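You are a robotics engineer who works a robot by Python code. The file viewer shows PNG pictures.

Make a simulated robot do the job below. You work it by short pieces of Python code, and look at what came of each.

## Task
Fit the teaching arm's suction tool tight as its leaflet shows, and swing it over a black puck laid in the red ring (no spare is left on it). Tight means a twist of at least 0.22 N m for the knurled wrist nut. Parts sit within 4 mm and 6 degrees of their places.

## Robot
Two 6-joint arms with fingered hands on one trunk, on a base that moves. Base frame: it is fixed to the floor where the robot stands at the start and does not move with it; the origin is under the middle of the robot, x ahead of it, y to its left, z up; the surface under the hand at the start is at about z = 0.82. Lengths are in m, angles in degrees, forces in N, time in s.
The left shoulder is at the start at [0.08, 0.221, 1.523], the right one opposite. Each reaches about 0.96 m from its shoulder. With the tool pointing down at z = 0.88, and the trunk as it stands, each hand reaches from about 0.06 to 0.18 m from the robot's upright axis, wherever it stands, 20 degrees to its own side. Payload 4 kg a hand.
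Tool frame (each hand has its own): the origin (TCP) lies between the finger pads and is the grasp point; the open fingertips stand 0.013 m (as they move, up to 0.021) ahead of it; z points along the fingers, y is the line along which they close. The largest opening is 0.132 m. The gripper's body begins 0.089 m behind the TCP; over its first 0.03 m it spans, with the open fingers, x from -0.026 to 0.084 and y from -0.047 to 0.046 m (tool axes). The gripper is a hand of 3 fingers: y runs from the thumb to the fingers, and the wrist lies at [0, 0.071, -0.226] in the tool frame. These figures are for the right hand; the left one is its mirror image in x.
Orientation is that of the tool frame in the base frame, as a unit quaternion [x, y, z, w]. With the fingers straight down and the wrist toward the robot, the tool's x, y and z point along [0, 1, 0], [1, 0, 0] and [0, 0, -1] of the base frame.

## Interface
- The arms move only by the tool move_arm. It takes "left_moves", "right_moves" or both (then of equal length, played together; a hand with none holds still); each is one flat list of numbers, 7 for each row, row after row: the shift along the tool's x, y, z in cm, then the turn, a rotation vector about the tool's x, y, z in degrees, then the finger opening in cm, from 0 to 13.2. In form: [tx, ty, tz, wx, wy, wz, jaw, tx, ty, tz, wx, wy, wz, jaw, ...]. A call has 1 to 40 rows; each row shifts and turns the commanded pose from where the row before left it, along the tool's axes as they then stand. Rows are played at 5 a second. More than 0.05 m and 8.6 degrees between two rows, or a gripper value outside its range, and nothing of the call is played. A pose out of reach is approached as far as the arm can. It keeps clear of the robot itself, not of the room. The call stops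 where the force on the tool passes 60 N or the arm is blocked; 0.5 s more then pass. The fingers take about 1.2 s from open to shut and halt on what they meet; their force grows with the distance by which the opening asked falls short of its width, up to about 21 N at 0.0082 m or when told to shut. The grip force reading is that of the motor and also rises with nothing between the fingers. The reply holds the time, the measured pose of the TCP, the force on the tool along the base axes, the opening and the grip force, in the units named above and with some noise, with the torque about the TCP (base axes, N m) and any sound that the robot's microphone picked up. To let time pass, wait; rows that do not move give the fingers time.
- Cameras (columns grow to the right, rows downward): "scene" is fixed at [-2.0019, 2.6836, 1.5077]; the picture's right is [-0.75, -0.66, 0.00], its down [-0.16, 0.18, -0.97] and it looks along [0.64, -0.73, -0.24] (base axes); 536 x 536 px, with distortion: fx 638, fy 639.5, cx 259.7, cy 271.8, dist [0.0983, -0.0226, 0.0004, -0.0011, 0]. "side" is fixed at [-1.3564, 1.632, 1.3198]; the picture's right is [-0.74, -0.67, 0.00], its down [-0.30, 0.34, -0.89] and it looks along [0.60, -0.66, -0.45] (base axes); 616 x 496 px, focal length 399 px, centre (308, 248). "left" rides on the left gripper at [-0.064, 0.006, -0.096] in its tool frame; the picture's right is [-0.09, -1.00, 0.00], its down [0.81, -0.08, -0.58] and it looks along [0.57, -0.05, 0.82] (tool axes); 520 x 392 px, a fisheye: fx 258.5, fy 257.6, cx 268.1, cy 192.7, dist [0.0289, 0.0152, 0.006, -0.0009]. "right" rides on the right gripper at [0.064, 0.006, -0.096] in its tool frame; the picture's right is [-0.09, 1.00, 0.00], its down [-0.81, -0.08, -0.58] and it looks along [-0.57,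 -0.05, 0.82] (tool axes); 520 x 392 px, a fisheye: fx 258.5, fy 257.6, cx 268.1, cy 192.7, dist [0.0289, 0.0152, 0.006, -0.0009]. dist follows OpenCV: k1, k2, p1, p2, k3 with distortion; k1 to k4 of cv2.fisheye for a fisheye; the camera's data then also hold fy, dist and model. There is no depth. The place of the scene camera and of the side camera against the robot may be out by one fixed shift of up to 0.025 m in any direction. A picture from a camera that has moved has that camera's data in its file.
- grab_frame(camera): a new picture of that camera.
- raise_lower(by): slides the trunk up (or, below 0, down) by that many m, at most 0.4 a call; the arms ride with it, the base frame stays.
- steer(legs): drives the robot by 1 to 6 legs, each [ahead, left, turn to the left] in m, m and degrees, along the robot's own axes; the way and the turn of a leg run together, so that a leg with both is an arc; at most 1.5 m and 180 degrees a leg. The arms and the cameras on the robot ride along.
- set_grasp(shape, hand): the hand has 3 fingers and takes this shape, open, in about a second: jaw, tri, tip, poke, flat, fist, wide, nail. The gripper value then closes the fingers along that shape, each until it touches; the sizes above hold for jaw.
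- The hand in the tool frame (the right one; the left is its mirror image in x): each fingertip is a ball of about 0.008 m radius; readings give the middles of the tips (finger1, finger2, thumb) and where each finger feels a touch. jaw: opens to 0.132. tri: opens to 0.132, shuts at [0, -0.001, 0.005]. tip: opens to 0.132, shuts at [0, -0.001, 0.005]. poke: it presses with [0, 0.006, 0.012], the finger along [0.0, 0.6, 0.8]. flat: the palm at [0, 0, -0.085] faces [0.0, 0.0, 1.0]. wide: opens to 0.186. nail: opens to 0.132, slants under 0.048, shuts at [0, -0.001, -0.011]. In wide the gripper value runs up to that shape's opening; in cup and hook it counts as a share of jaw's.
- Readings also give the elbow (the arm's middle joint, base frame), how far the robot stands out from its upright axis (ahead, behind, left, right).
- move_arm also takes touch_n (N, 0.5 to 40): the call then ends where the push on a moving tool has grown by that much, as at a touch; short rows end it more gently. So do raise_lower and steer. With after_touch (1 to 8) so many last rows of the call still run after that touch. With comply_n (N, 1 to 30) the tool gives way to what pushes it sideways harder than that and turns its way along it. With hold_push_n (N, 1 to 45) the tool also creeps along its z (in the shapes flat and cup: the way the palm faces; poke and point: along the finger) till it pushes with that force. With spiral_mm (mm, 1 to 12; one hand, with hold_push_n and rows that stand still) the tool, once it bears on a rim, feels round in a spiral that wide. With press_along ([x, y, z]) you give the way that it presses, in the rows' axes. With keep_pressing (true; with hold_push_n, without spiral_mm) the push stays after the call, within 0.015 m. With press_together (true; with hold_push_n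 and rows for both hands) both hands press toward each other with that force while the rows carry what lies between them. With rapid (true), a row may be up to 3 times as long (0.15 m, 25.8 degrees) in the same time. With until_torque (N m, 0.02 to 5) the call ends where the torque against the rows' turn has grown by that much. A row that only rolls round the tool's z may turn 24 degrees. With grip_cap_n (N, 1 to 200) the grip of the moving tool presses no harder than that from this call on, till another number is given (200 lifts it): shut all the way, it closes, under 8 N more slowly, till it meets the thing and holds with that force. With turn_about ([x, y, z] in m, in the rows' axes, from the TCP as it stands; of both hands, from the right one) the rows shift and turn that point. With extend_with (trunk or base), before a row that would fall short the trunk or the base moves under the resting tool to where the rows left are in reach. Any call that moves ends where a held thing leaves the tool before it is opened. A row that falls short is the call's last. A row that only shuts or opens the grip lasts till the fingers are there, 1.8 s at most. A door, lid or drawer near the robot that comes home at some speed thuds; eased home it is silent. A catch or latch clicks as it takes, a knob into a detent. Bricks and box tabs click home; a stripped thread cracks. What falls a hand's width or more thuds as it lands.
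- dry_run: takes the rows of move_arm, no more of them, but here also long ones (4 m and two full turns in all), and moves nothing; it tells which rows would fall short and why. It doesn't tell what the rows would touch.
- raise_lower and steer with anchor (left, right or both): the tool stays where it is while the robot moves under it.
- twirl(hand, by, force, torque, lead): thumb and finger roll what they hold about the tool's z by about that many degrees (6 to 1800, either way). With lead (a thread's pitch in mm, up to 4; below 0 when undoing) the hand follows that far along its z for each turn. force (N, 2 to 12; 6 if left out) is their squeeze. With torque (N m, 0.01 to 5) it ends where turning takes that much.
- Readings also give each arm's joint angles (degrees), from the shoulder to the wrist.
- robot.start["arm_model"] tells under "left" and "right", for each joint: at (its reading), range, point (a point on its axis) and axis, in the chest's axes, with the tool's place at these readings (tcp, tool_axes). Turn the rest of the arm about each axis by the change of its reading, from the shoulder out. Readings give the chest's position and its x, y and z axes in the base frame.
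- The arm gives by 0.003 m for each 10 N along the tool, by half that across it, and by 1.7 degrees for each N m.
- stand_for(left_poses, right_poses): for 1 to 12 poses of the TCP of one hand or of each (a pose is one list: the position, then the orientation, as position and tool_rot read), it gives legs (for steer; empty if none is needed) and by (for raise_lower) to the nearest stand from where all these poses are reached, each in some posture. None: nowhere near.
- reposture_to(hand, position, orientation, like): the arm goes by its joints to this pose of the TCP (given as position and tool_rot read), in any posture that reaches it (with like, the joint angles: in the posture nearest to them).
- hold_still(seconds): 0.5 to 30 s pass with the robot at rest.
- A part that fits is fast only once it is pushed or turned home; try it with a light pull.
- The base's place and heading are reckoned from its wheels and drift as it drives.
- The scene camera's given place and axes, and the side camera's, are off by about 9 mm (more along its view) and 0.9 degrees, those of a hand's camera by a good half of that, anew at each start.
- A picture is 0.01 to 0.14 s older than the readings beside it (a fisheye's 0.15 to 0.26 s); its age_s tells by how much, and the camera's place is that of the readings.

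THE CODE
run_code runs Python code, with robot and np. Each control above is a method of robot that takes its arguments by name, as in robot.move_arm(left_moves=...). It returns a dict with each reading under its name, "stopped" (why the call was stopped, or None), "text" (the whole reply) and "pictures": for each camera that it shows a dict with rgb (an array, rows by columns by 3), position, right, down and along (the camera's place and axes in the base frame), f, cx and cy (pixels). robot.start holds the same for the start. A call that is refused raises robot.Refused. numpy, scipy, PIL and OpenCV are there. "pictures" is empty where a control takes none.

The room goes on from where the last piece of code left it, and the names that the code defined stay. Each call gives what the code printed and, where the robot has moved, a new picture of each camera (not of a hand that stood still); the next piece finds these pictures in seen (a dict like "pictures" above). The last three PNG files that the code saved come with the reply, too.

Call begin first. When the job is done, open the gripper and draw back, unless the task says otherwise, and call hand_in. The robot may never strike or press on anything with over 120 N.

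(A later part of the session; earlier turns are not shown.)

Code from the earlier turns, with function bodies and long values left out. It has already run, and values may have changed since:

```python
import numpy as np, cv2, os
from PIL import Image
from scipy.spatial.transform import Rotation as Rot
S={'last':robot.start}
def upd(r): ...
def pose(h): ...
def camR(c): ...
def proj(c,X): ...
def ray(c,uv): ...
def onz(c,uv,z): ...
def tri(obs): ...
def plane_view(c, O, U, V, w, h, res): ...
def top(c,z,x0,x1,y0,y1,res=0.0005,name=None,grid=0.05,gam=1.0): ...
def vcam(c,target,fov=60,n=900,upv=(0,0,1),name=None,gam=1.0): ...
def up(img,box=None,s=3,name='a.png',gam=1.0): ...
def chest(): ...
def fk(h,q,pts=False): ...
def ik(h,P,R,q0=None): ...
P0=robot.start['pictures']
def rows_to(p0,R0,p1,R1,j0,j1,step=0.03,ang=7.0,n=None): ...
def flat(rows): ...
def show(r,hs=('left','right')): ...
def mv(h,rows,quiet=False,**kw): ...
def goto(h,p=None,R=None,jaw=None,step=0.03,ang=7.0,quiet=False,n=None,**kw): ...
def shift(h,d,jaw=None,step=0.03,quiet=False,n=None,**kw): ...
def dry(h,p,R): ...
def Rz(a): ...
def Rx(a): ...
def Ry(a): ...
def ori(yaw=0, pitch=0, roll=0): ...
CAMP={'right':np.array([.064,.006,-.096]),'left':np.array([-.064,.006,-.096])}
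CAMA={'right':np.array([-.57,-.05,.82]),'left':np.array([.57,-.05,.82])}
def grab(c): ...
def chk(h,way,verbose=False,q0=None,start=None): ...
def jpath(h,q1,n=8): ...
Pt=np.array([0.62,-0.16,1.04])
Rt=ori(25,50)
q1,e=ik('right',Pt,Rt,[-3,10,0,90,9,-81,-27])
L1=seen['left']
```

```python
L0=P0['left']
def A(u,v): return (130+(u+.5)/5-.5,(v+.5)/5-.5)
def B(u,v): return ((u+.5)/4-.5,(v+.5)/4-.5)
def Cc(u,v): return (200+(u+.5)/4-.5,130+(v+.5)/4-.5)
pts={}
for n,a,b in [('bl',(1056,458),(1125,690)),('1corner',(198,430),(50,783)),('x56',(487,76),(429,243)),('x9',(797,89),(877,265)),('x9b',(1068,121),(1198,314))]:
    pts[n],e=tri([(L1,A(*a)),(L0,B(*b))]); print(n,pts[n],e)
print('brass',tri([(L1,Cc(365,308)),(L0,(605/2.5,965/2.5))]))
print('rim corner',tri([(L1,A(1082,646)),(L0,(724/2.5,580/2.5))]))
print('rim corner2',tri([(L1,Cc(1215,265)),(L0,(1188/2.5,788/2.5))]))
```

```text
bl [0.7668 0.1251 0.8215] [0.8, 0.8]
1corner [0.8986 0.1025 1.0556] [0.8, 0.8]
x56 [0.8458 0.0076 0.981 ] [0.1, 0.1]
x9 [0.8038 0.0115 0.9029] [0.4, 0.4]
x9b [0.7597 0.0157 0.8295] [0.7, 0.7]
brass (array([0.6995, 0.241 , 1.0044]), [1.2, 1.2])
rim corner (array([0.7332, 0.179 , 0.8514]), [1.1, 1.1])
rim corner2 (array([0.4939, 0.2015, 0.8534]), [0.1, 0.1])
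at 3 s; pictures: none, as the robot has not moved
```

```python
def repost(h,P,R,like=None):
    kw={} if like is None else {'like':[float(x) for x in like]}
    r=upd(robot.reposture_to(hand=h,position=[float(x) for x in P],orientation=[float(x) for x in Rot.from_matrix(R).as_quat()],**kw)); show(r,(h,)); return r
r=repost('right',Pt,Rt,q1)
c=grab('right')
LU=np.array([0.7354,-0.299,0.82])-np.array([0.7676,0.1261,0.82]); LU/=np.linalg.norm(LU)
LV=pts['bl']-pts['1corner']; LV-=LU*(LU@LV); LV/=np.linalg.norm(LV); LN=np.cross(LV,LU)
LO=pts['bl']-LV*0.31
print(LU,LV,LN,LO)
Image.fromarray(plane_view(c,LO-LU*0.01,LU,LV,0.45,0.32,0.00035)).save('a.png')
```

```text
t=6.7 stopped=None
 right p=[0.6191, -0.1593, 1.0397] q=[0.487, 0.765, 0.356, 0.226] F=[-0.2, -0.6, 0.3] T=[-0.04, 0.0, 0.0] open=0.1318 grip=0.1 J=[-1.0, 7.8, 0.0, 102.6, 4.1, -101.1, -22.8]
[-0.0755 -0.9971  0.    ] [-0.4929  0.0373 -0.8693] [-0.8668  0.0657  0.4944] [0.9196 0.1135 1.0909]
at 7 s; pictures: scene, right, side, a.png
```

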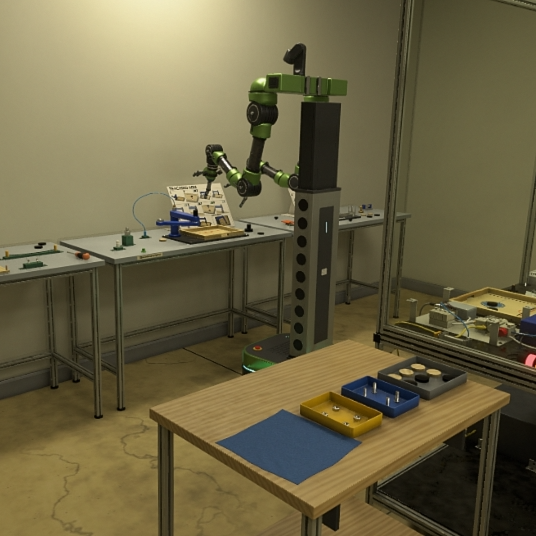

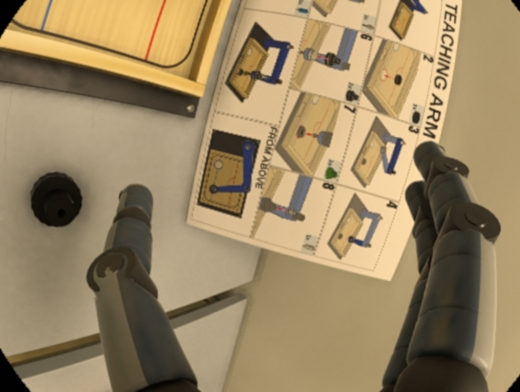

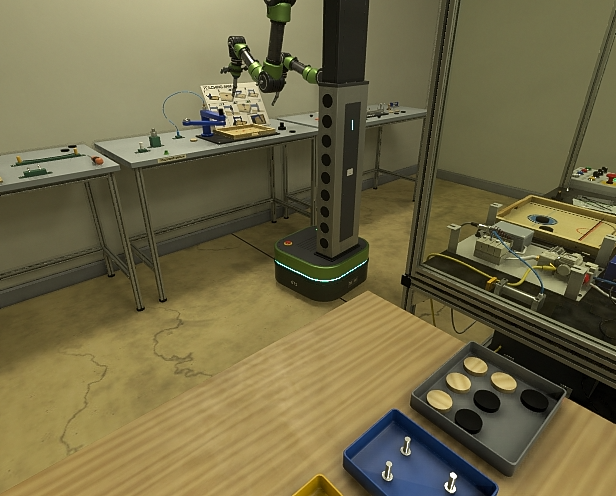

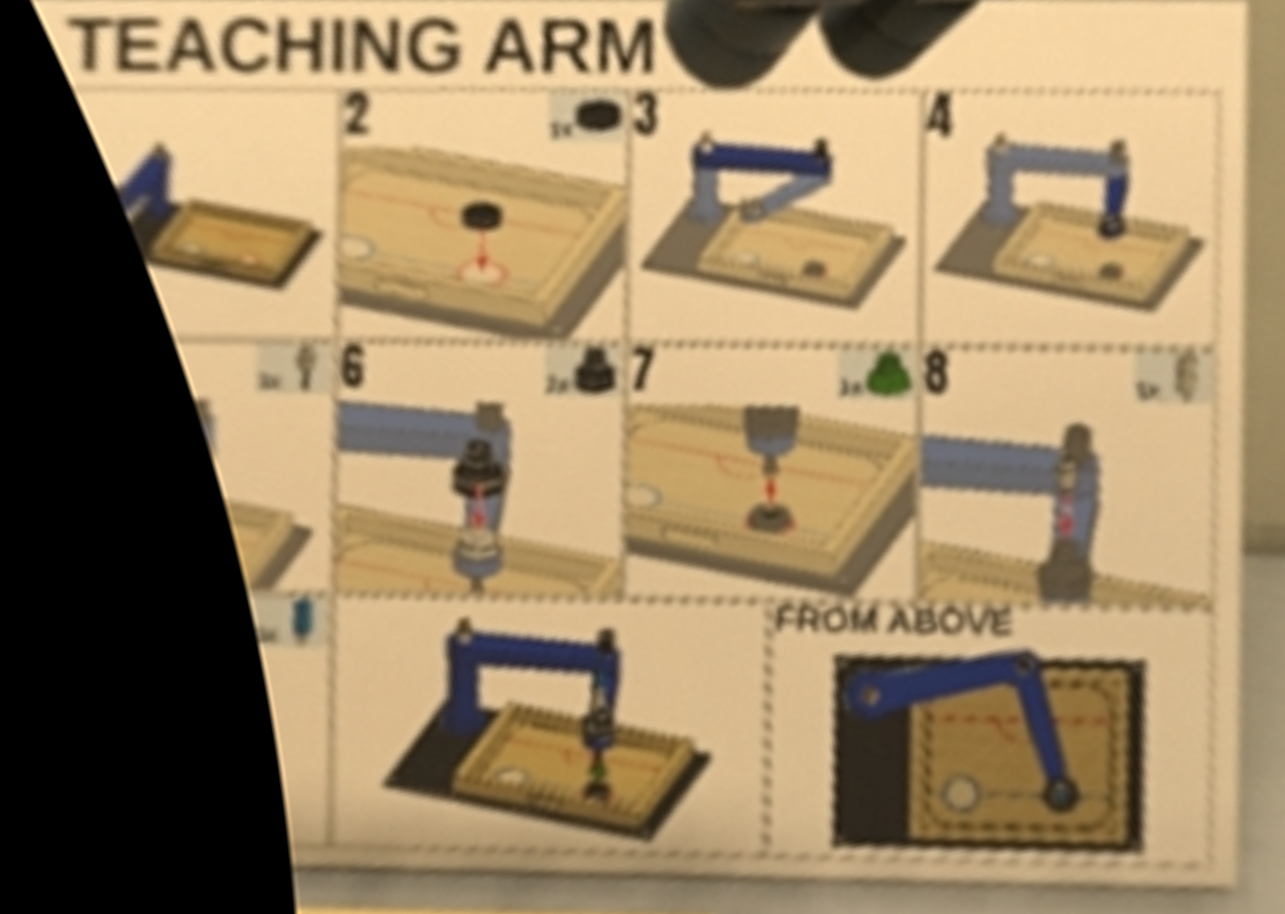

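```python
print(chk('right',[([0.55,-0.42,1.06],ori(10,50))]))
r=goto('right',[0.55,-0.42,1.06],ori(10,50))
Rl=ori(-40,57); print(Rl@CAMA['left'])
def leafpose(u,v,d,R,h='left'):
    T=LO+LU*u+LV*v; a=R@CAMA[h]; a/=np.linalg.norm(a); return T-a*d-R@CAMP[h]
for u,v in[(0.11,0.13),(0.31,0.13),(0.31,0.21),(0.16,0.21)]:
    p=leafpose(u,v,0.18,Rl); print(p,ik('left',p,Rl),[round(float((p+Rl@np.array(t)-LO)@LN),3) for t in([0,.075,.013],[0,-.075,.013])],p+Rl@[0,-.075,.013])
```

```text
[([32.6, 6.9, 0.0, 106.8, 7.0, -106.2, -40.2], 0)]
t=9.4 stopped=None
 right p=[0.551, -0.4221, 1.0635] q=[0.584, 0.693, 0.325, 0.27] F=[-0.3, 0.1, 0.4] T=[0.0, -0.01, -0.02] open=0.1318 grip=0.0 J=[33.0, 6.8, 0.0, 107.9, 7.3, -107.2, -40.3]
 extra: {"right joints allow a turn about the tool's z of": [30.0, -120.0]}
[ 0.8723  0.0121 -0.4885]
[0.7905 0.0059 1.0086] (array([-11.2,  40.6,   0. ,  43.4,   8.7, -69.3, -30.8]), 0.0) [0.055, 0.051] [0.7675 0.0251 0.9386]
[ 0.7754 -0.1936  1.0086] (array([-28.9,  56.8,   0. ,  12.1,   3.5, -49.6, -12.3]), 18.7) [0.055, 0.051] [ 0.7524 -0.1743  0.9386]
[ 0.7359 -0.1906  0.939 ] (array([-30.4,  50.8,   0. ,  12.1,   3.1, -43.7, -10.8]), 22.7) [0.055, 0.051] [ 0.713  -0.1713  0.869 ]
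[ 0.7473 -0.041   0.939 ] (array([-16.6,  37.7,   0. ,  36.6,   7.9, -58.9, -26.5]), 0.0) [0.055, 0.051] [ 0.7243 -0.0218  0.869 ]
at 9 s; pictures: scene, right, side
```

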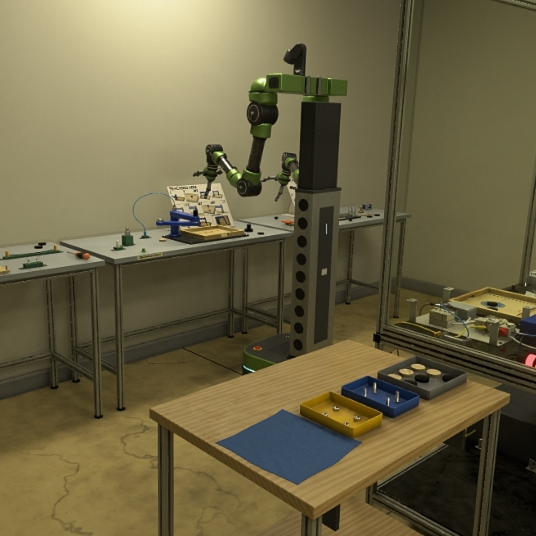

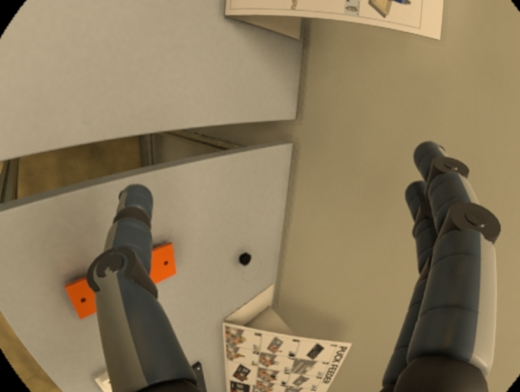

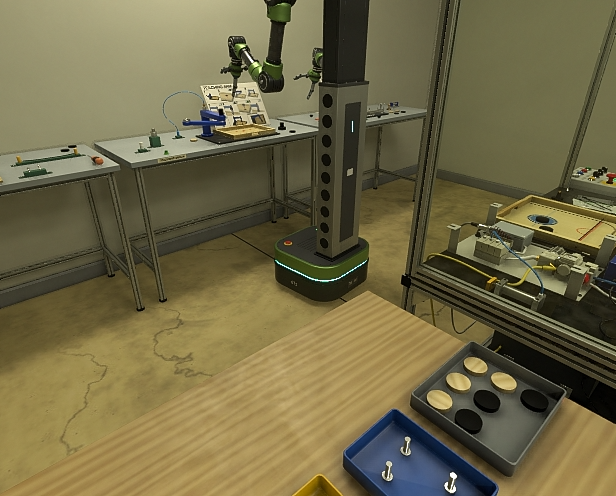

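```python
def leaf(c,u0,u1,v0,v1,res,name):
    Image.fromarray(plane_view(c,LO+LU*u0+LV*v0,LU,LV,u1-u0,v1-v0,res)).save(name)
p=leafpose(0.12,0.12,0.18,Rl)
print(chk('left',[([0.68,0.02,1.08],Rl),(p,Rl)]))
r=goto('left',[0.68,0.02,1.08],Rl,quiet=True); r=goto('left',p,Rl)
LA=grab('left'); leaf(LA,0,0.25,0.02,0.24,0.0002,'a.png')
```

```text
[([-12.1, 19.8, 0.0, 89.6, 7.9, -94.4, -26.3], 0), ([-12.1, 41.8, 0.0, 42.7, 8.4, -69.7, -29.8], 0)]
t=13.7 stopped=None
 left p=[0.7961, -0.005, 1.0191] q=[0.797, 0.37, 0.203, 0.433] F=[-0.1, 0.5, 0.4] T=[0.03, -0.03, 0.0] open=0.1317 grip=0.0 J=[-12.1, 40.4, 0.0, 46.0, 8.2, -71.2, -29.7]
 extra: {"left joints allow a turn about the tool's z of": [110.0, -70.0]}
at 14 s; pictures: scene, left, side, a.png
```

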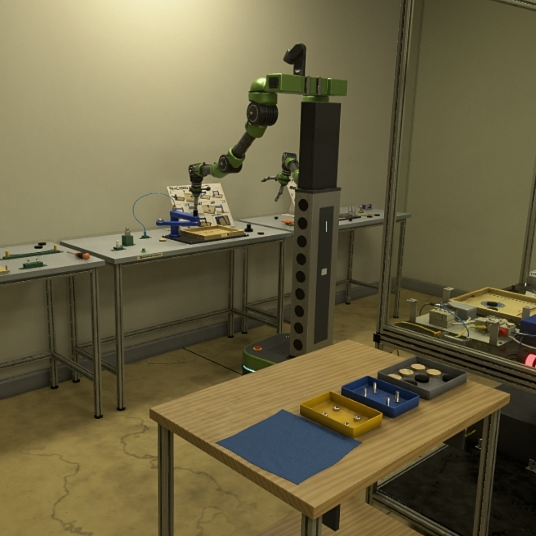

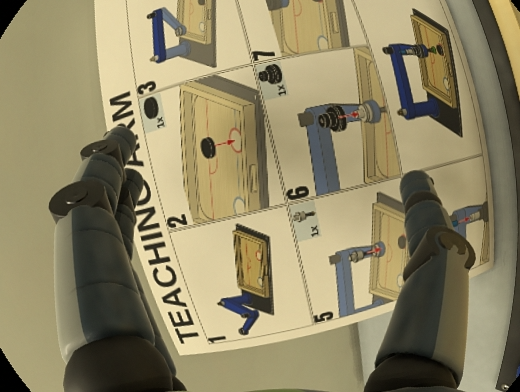

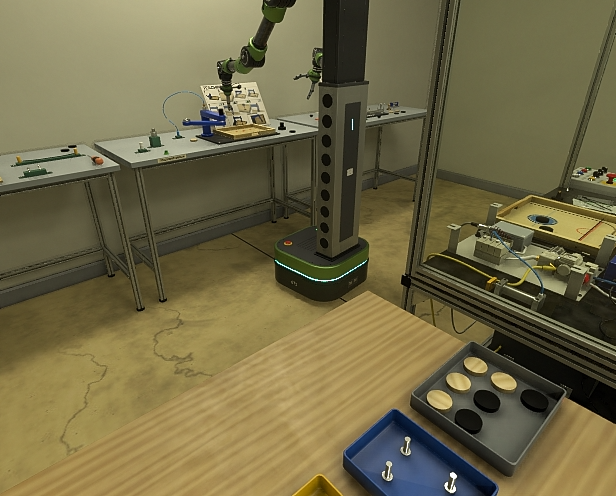

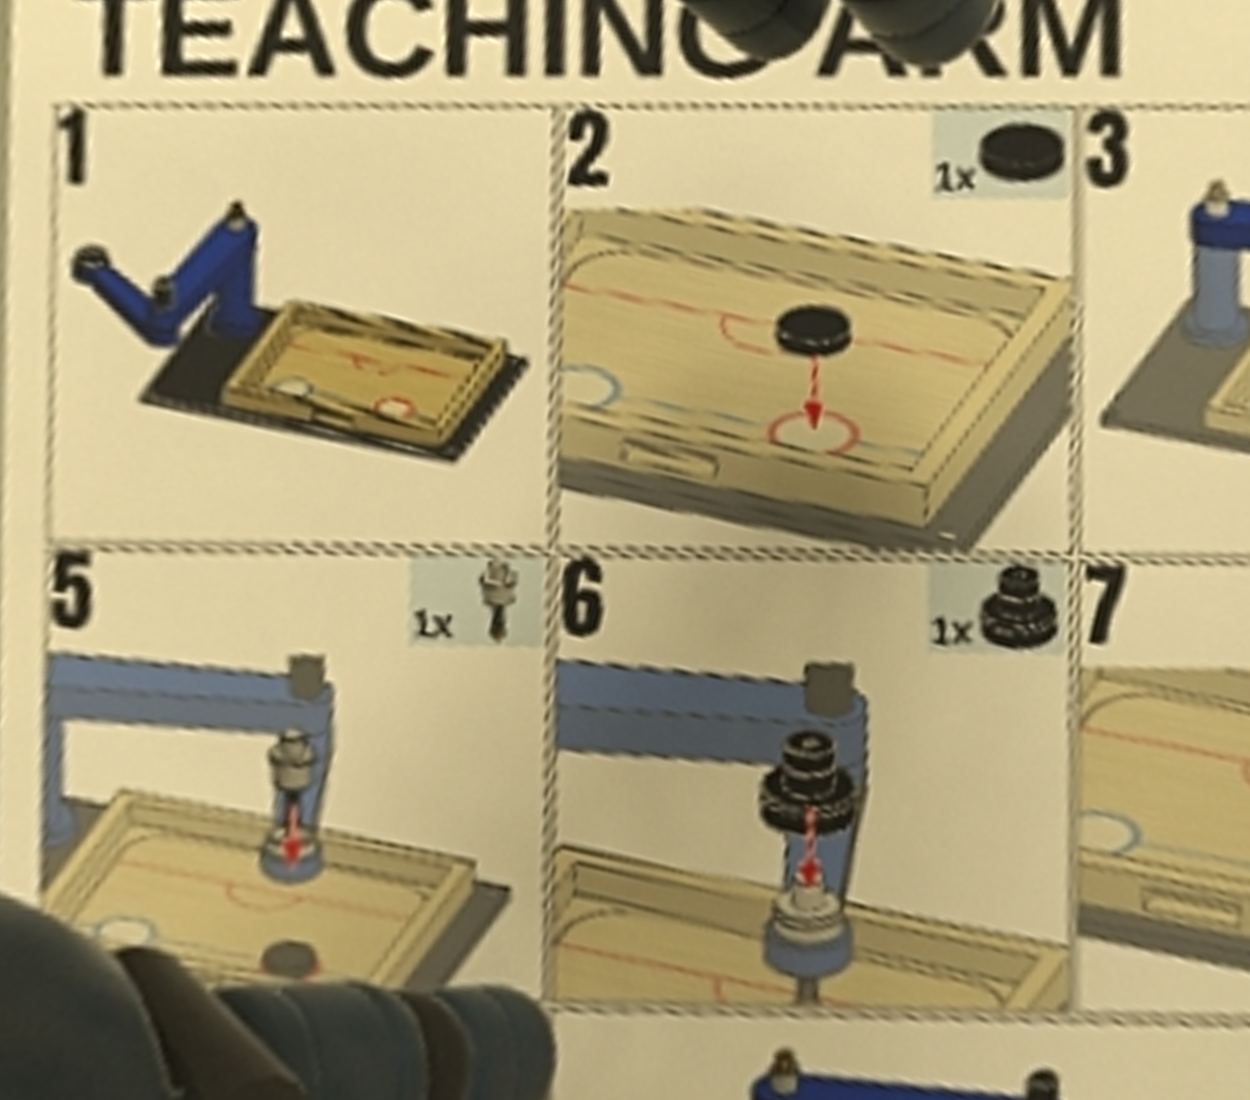

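```python
Rl2=ori(-45,62)
p2=leafpose(0.28,0.14,0.18,Rl2); print(p2,[round(float((p2+Rl2@np.array(t)-LO)@LN),3) for t in([0,.075,.013],[0,-.075,.013])])
r=goto('left',[0.76,-0.03,1.05],Rl2,quiet=True)
r=upd(robot.raise_lower(by=-0.05)); show(r); print(r['chest position'])
print(chk('left',[(p2,Rl2)]))
```

```text
[ 0.7709 -0.1565  0.9961] [0.063, 0.044]
t=15.9 stopped=None
 left p=[0.7609, -0.0303, 0.9987] q=[0.791, 0.329, 0.198, 0.476] F=[-0.6, -0.1, -0.5] T=[0.05, 0.01, 0.02] open=0.1317 grip=0.1 J=[-13.3, 31.9, 0.0, 63.5, 11.7, -76.6, -32.4]
 right p=[0.5508, -0.422, 1.0131] q=[0.584, 0.693, 0.325, 0.271] F=[0.5, -0.8, 0.4] T=[0.0, -0.01, -0.04] open=0.1318 grip=0.1 J=[33.0, 6.8, 0.0, 108.1, 7.3, -107.4, -40.2]
[0.0035, -0.0017, 1.4719]
[([-24.2, 45.7, 0.0, 38.3, 8.6, -63.6, -23.2], 0)]
at 16 s; pictures: scene, right, left, side
```

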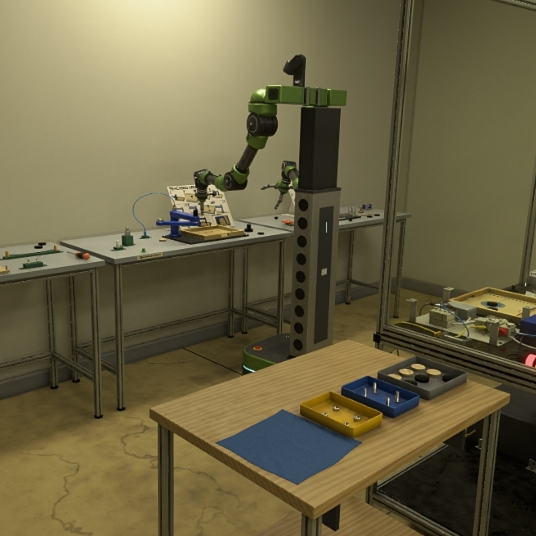

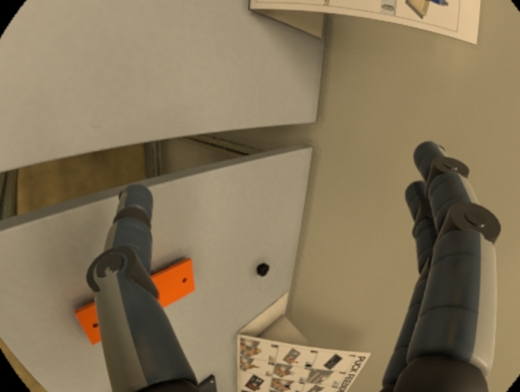

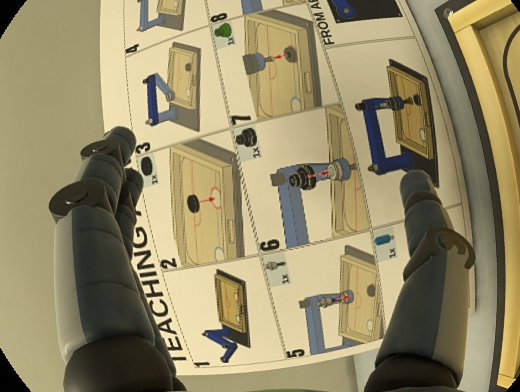

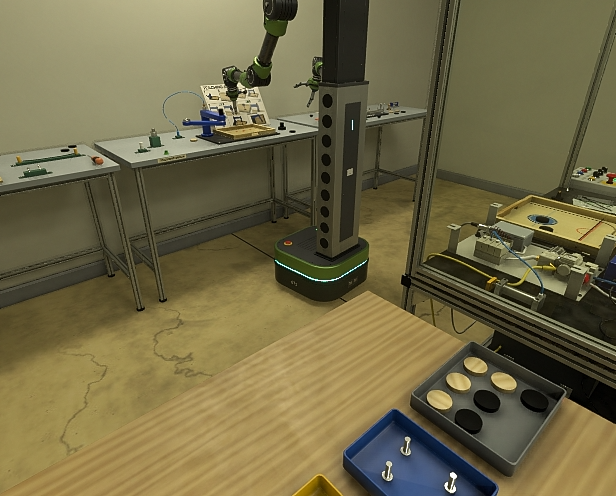

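```python
LB=seen['left']
p2=leafpose(0.31,0.13,0.18,Rl2)
r=goto('left',p2,Rl2); LC=grab('left'); leaf(LC,0.2,0.44,0.03,0.24,0.0002,'a.png')
p3=leafpose(0.28,0.21,0.19,Rl2); print(p3,p3+Rl2@[0,-.075,.013],chk('left',[(p3+[0,0,0.015],Rl2)]))
leaf(LB,0.1,0.32,0.12,0.31,0.0002,'b.png')
```

```text
t=17.7 stopped=None
 left p=[0.7733, -0.1859, 1.0048] q=[0.791, 0.329, 0.198, 0.476] F=[-0.5, -1.1, 0.3] T=[0.02, -0.02, -0.03] open=0.1317 grip=0.0 J=[-26.8, 48.5, 0.0, 34.9, 7.6, -62.4, -20.4]
 extra: {"left joints allow a turn about the tool's z of": [140.0, -30.0]}
[ 0.7274 -0.153   0.9396] [ 0.7106 -0.1362  0.8672] [([-25.6, 36.7, 0.0, 47.5, 8.1, -63.6, -21.7], 0)]
at 18 s; pictures: scene, left, side, a.png, b.png
```

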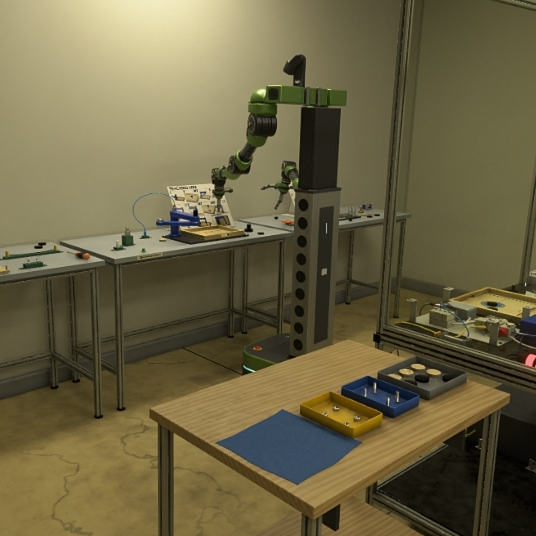

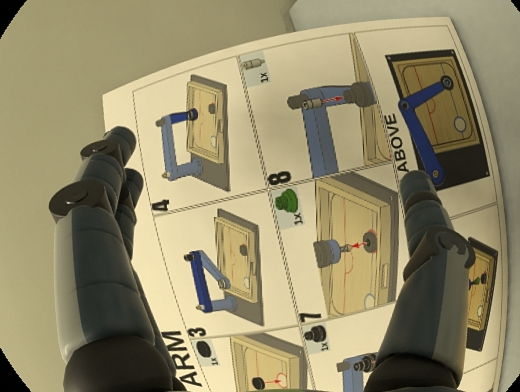

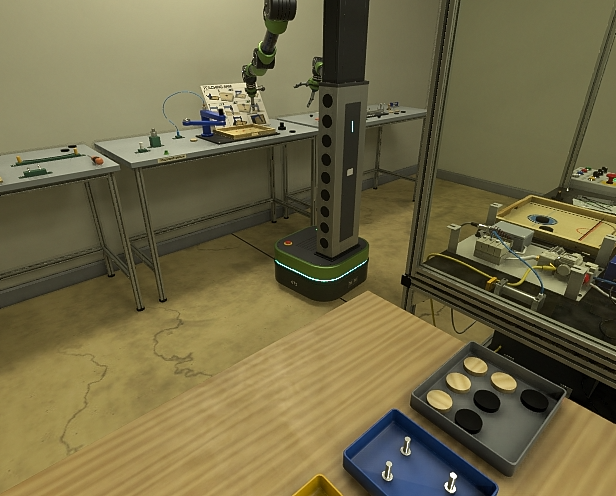

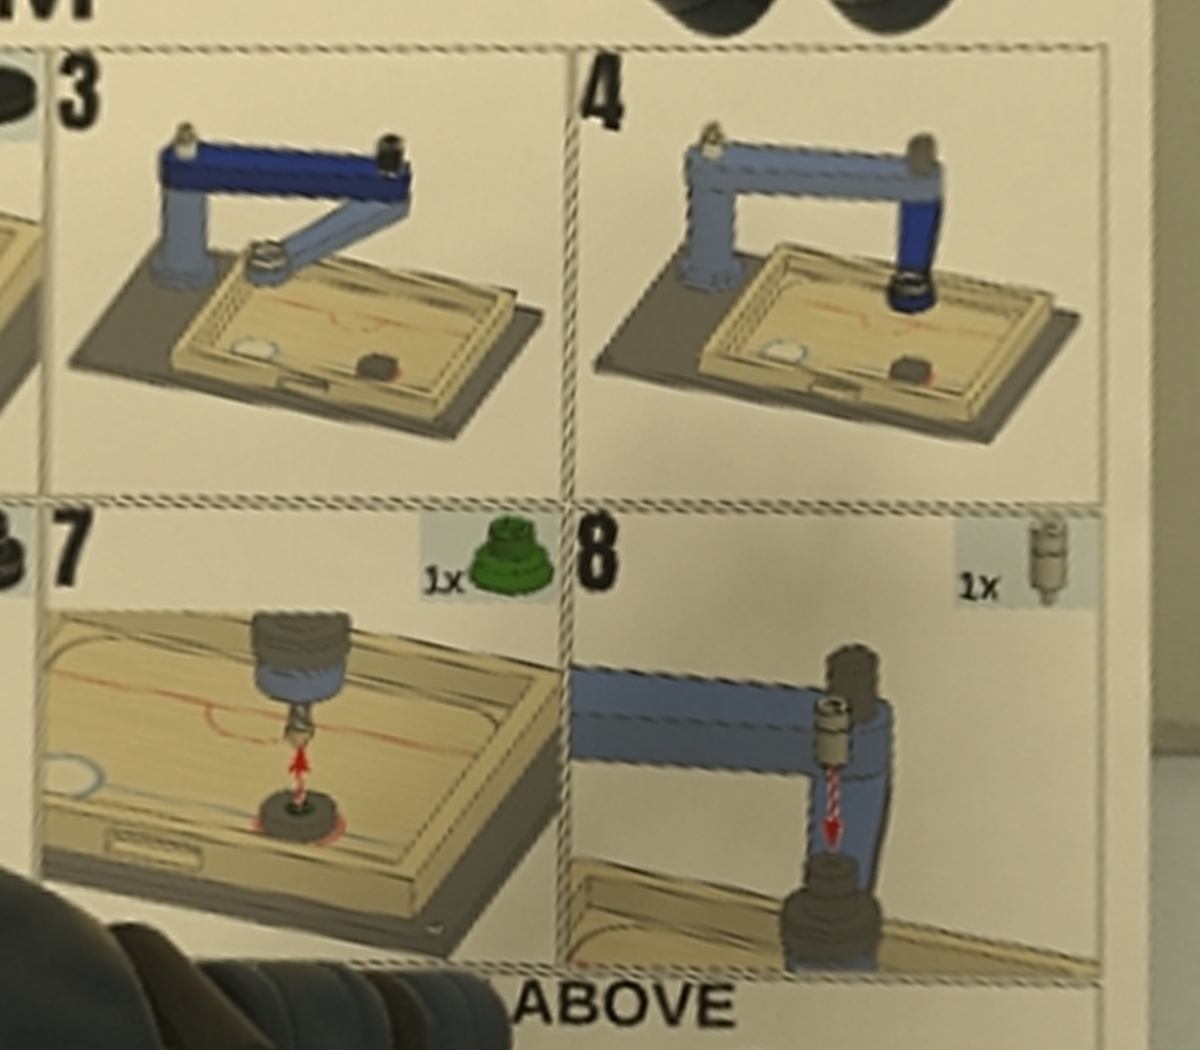

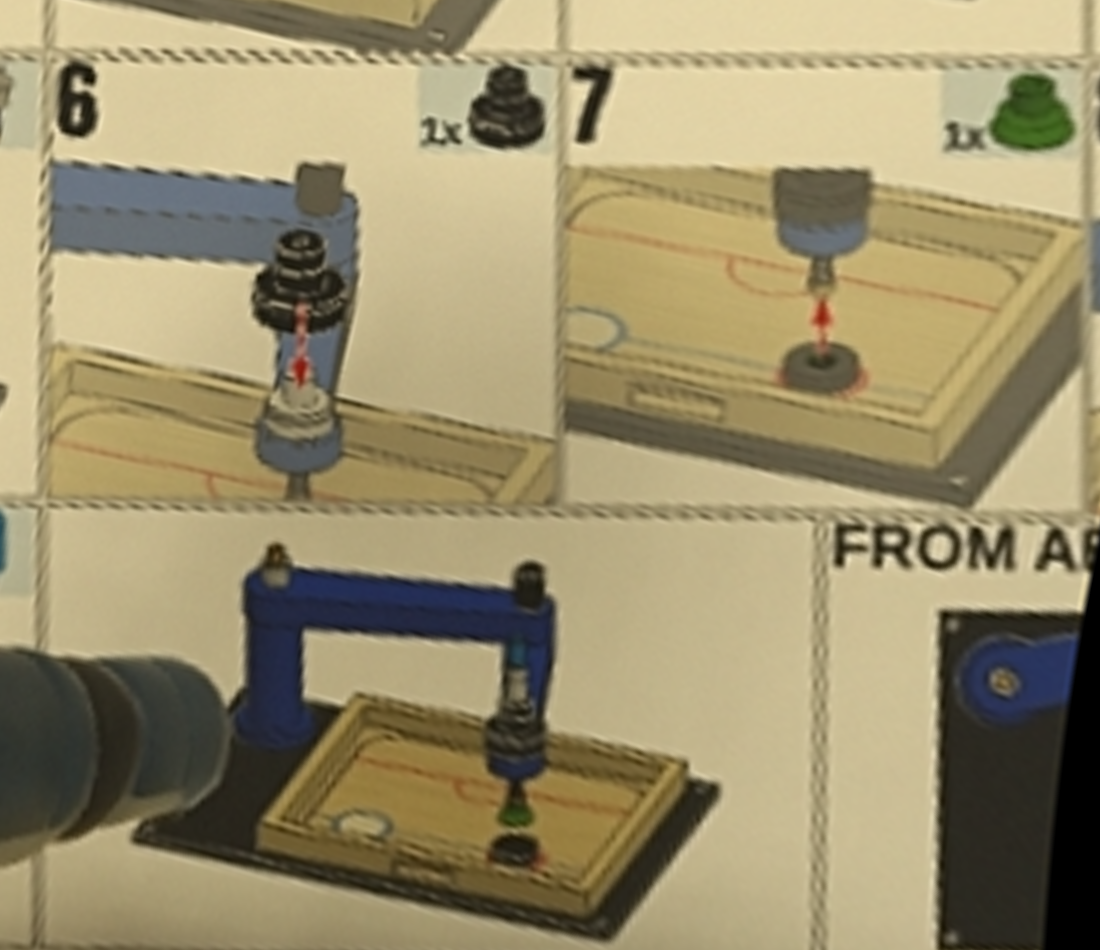

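```python
r=goto('left',p3+[0,0,0.015],Rl2); LD=grab('left'); leaf(LD,0.2,0.44,0.14,0.32,0.0002,'a.png')
leaf(LC,0.26,0.44,0.2,0.32,0.00015,'b.png')
leaf(L0,0.0,0.2,0.12,0.32,0.0002,'c.png')
```

```text
t=18.9 stopped=None
 left p=[0.726, -0.1544, 0.9572] q=[0.792, 0.329, 0.197, 0.476] F=[0.2, 0.3, -0.3] T=[0.02, 0.0, 0.01] open=0.1317 grip=0.0 J=[-25.9, 35.2, 0.0, 50.9, 7.8, -65.2, -21.0]
 extra: {"left joints allow a turn about the tool's z of": [140.0, -190.0]}
at 19 s; pictures: scene, left, side, a.png, b.png, c.png
```

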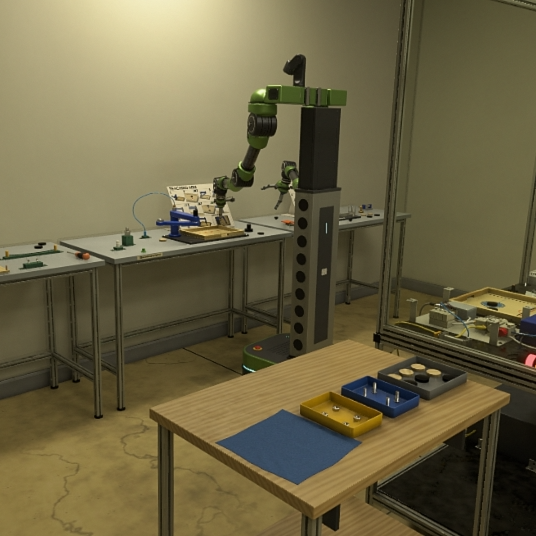

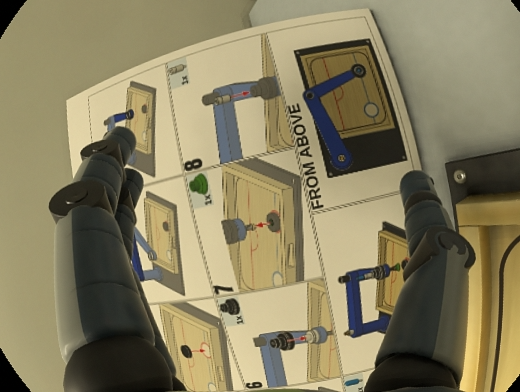

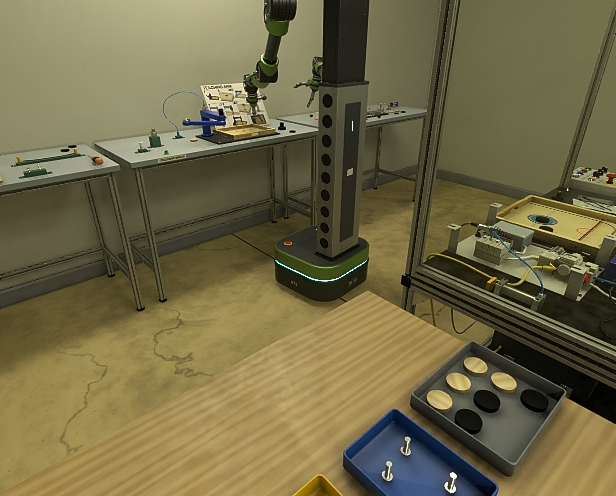

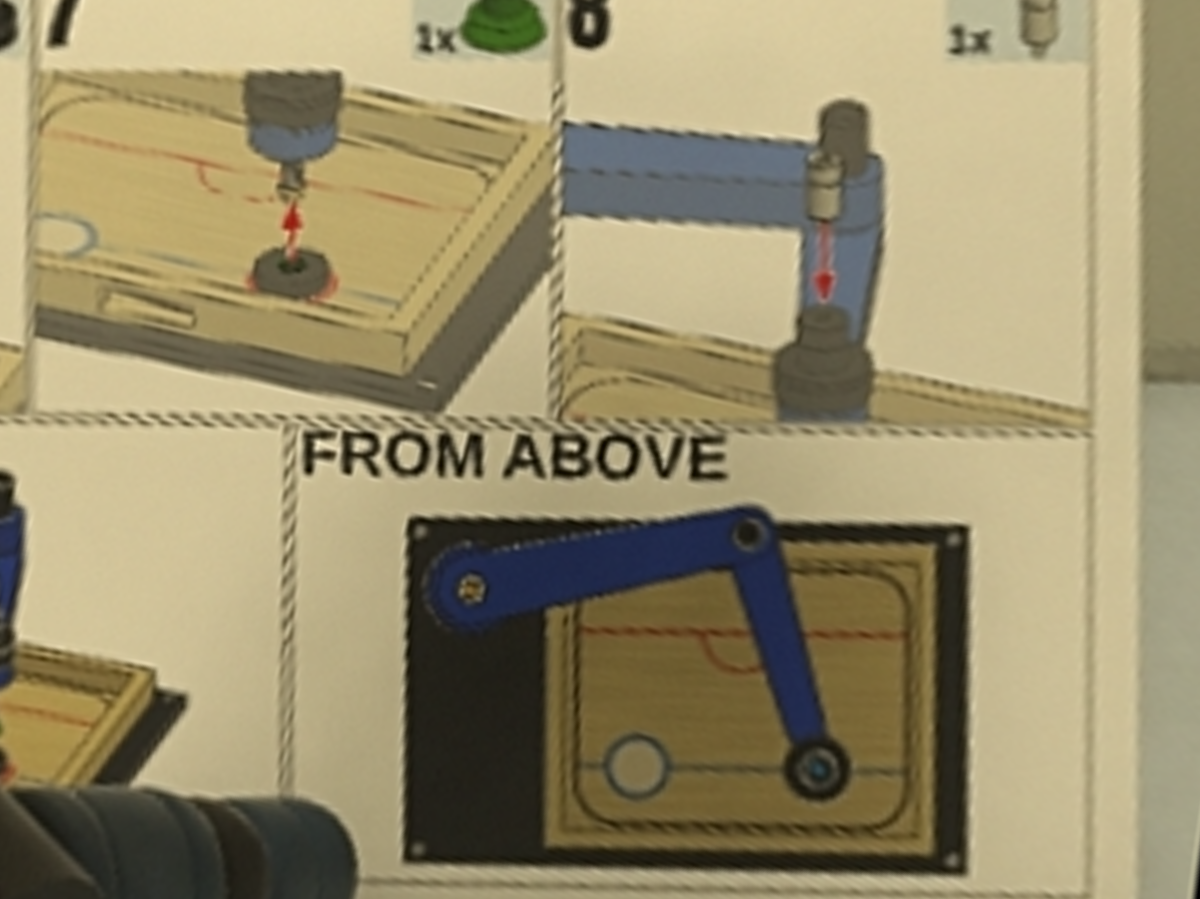

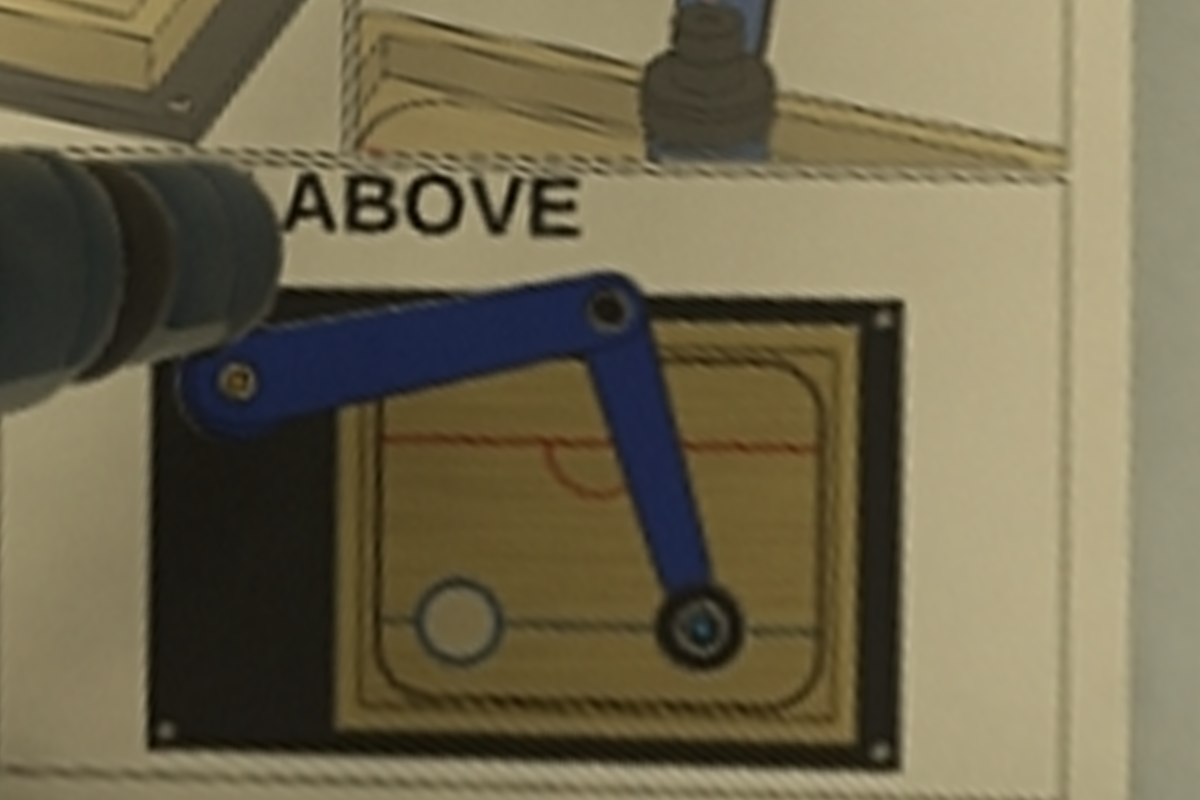

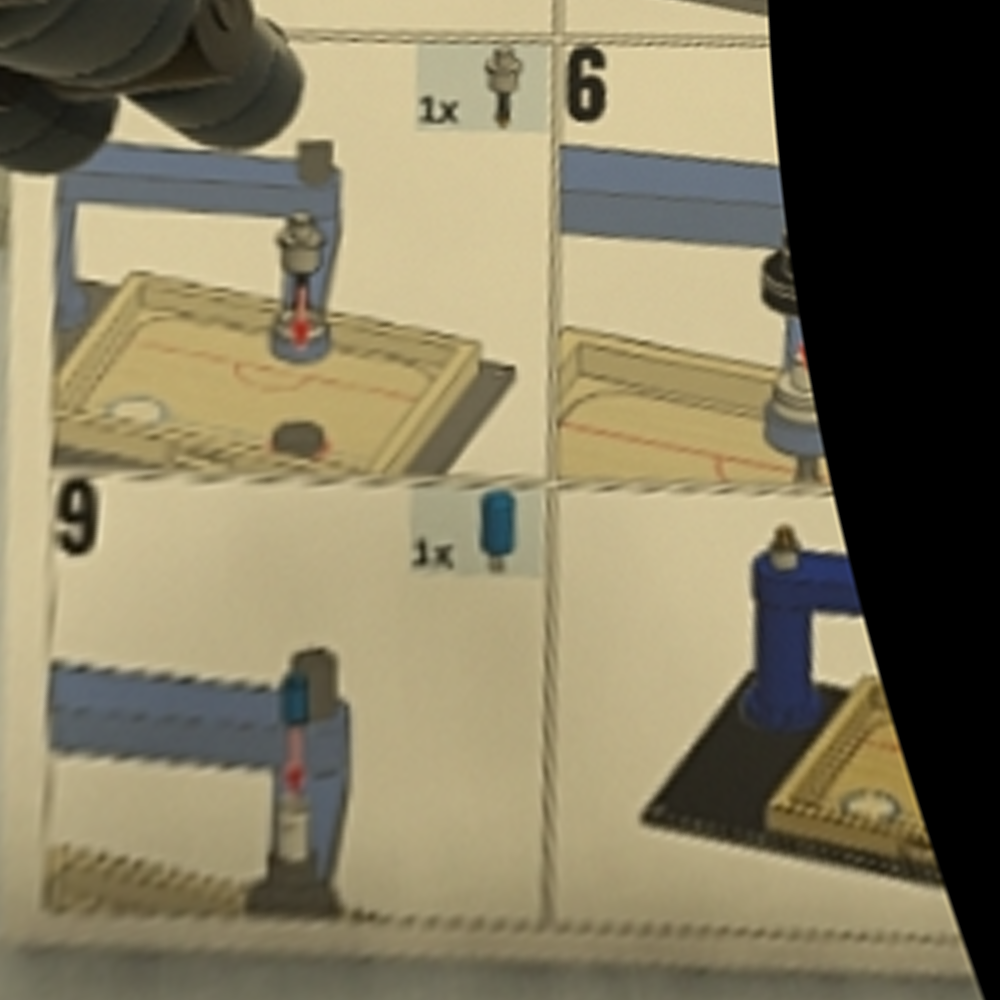

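```python
r=goto('left',[0.64,-0.08,1.03],ori(-30,55),quiet=True)
r=upd(robot.raise_lower(by=0.10)); print(r['chest position'])
print(chk('left',[([0.60,0.0,1.10],ori(0,45))]))
for yaw in(-150,-120,-90,-60,0,60,90,120,150):
    print(yaw,ik('left',np.array([0.55,0.35,1.15]),ori(yaw,0),[0,20,0,80,0,-80,yaw]),ik('left',np.array([0.55,0.0,0.95]),ori(yaw,0),[0,20,0,80,0,-80,yaw]))
```

```text
[0.0018, -0.0011, 1.5699]
[([-28.0, 15.5, 0.0, 96.0, -2.4, -107.1, 27.2], 0)]
-150 (array([  12.9,   12.7,    0. ,  111.7,  -10.9,  -85.9, -165.9]), 0.0) (array([ -31.8,   16.7,    0. ,   71.8,  -36.7,  -71.2, -111.4]), 0.0)
-120 (array([   8.9,   15.5,    0. ,  107.7,  -30.1,  -94.8, -139.2]), 0.0) (array([-32.7,  23.3,   0. ,  62. , -39.9, -88.2, -84.9]), 0.0)
-90 (array([   7.1,   20.1,    0. ,  100.8,  -42.4, -109.1, -115.9]), 0.0) (array([ -31.6,   30.7,    0. ,   50. ,  -34. , -102.1,  -59.3]), 0.0)
-60 (array([   7.4,   20. ,    0. ,   98.3,  -45.7, -115. ,  -93.9]), 36.2) (array([ -29. ,   37.8,    0. ,   37.6,  -20.6, -110. ,  -32.1]), 0.0)
0 (array([  13.9,    8.6,    0. ,  106.9,  -15.2, -115. ,  -25.7]), 127.1) (array([ -22. ,   39.8,    0. ,   34.1,   15.1, -111.1,   22.7]), 0.0)
60 (array([  20.6,   14.8,    0. ,  102.1,   37.5, -115. ,   66.3]), 91.8) (array([-17.4,  25.7,   0. ,  58.2,  39. , -93.4,  76.4]), 0.0)
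90 (array([  23.2,   19.9,    0. ,   98.4,   45.7, -115. ,   93.4]), 37.4) (array([-17.5,  18.7,   0. ,  68.8,  39.1, -77. , 102.1]), 0.0)
120 (array([  23.6,   20.2,    0. ,  100.7,   42.6, -109.4,  115.4]), 0.0) (array([-20. ,  13.4,   0. ,  76.3,  28.5, -60.4, 132.3]), 0.0)
150 (array([ 21.8,  15.6,   0. , 107.6,  30.5, -95.1, 138.7]), 0.0) (array([-24.1,  11.1,   0. ,  79.5,   5.3, -50.9, 172. ]), 0.9)
at 22 s; pictures: scene, right, left, side
```

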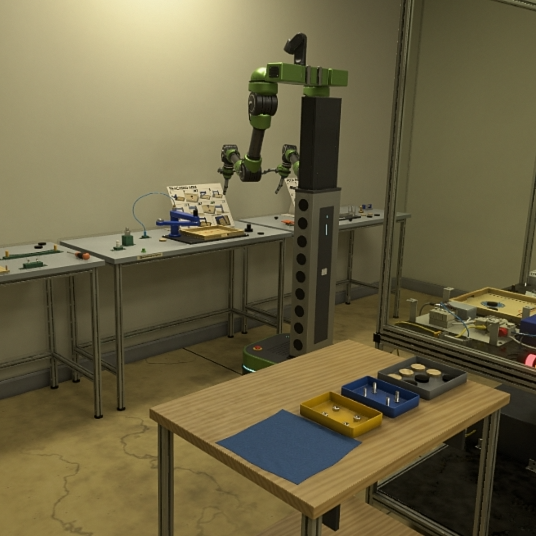

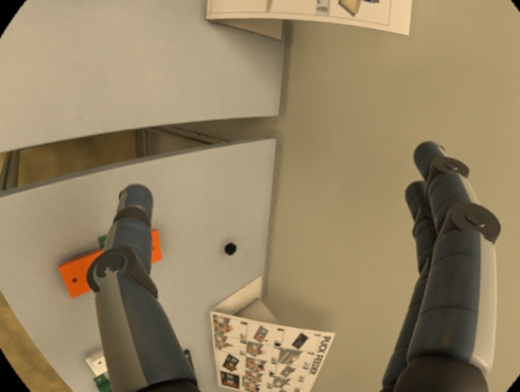

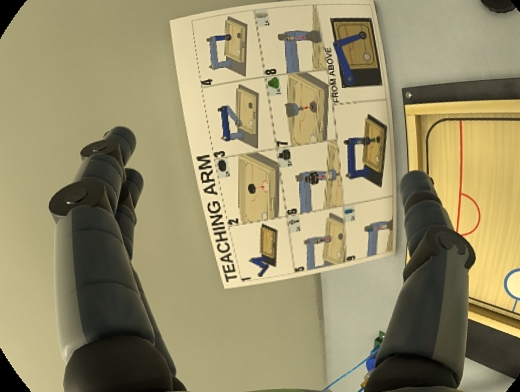

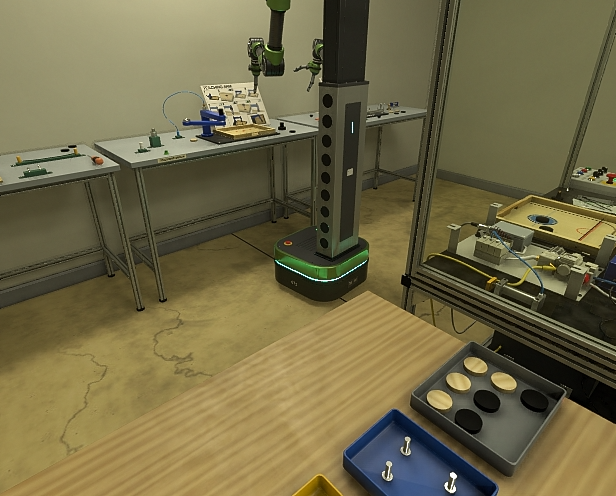

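```python
Rs=ori(-100,0)
way=[([0.58,-0.02,1.12],ori(-70,30)),([0.50,0.03,1.08],Rs),([0.47,0.12,1.12],Rs),([0.45,0.40,1.12],Rs),([0.45,0.60,1.05],ori(-90,0))]
print(chk('left',way))
goto('left',*way[0],quiet=True); goto('left',*way[1]); V1=grab('left')
top(V1,0.83,0.40,0.90,-0.35,0.35,0.0006,'a.png')
```

```text
[([-21.1, 22.7, 0.0, 90.4, -7.6, -115.0, -52.9], 16.4), ([-32.1, 15.9, 0.0, 93.9, -42.3, -115.0, -86.7], 22.9), ([-23.9, 6.7, 0.0, 112.7, -45.2, -115.0, -100.2], 19.8), ([17.0, 4.3, 0.0, 117.0, -35.4, -98.7, -129.7], 13.8), ([39.6, 16.8, 0.0, 88.3, -30.4, -78.8, -130.7], 0)]
t=24.2 stopped=None
 left p=[0.5967, -0.034, 1.12] q=[0.92, 0.237, 0.096, 0.297] F=[0.7, 0.0, -0.2] T=[-0.02, 0.02, 0.0] open=0.1317 grip=0.0 J=[-22.1, 22.6, 0.0, 91.7, -4.4, -115.8, -40.1]
 extra: {'left hand out of reach, approached as far as the arm can': 'row 1 (row 1: joint 5 at its end (1 is at the shoulder); short by 0.014 m and 6.0 degrees)', "left joints allow a turn about the tool's z of": [130.0, 0.0]}
at 24 s; pictures: scene, left, side, a.png
```

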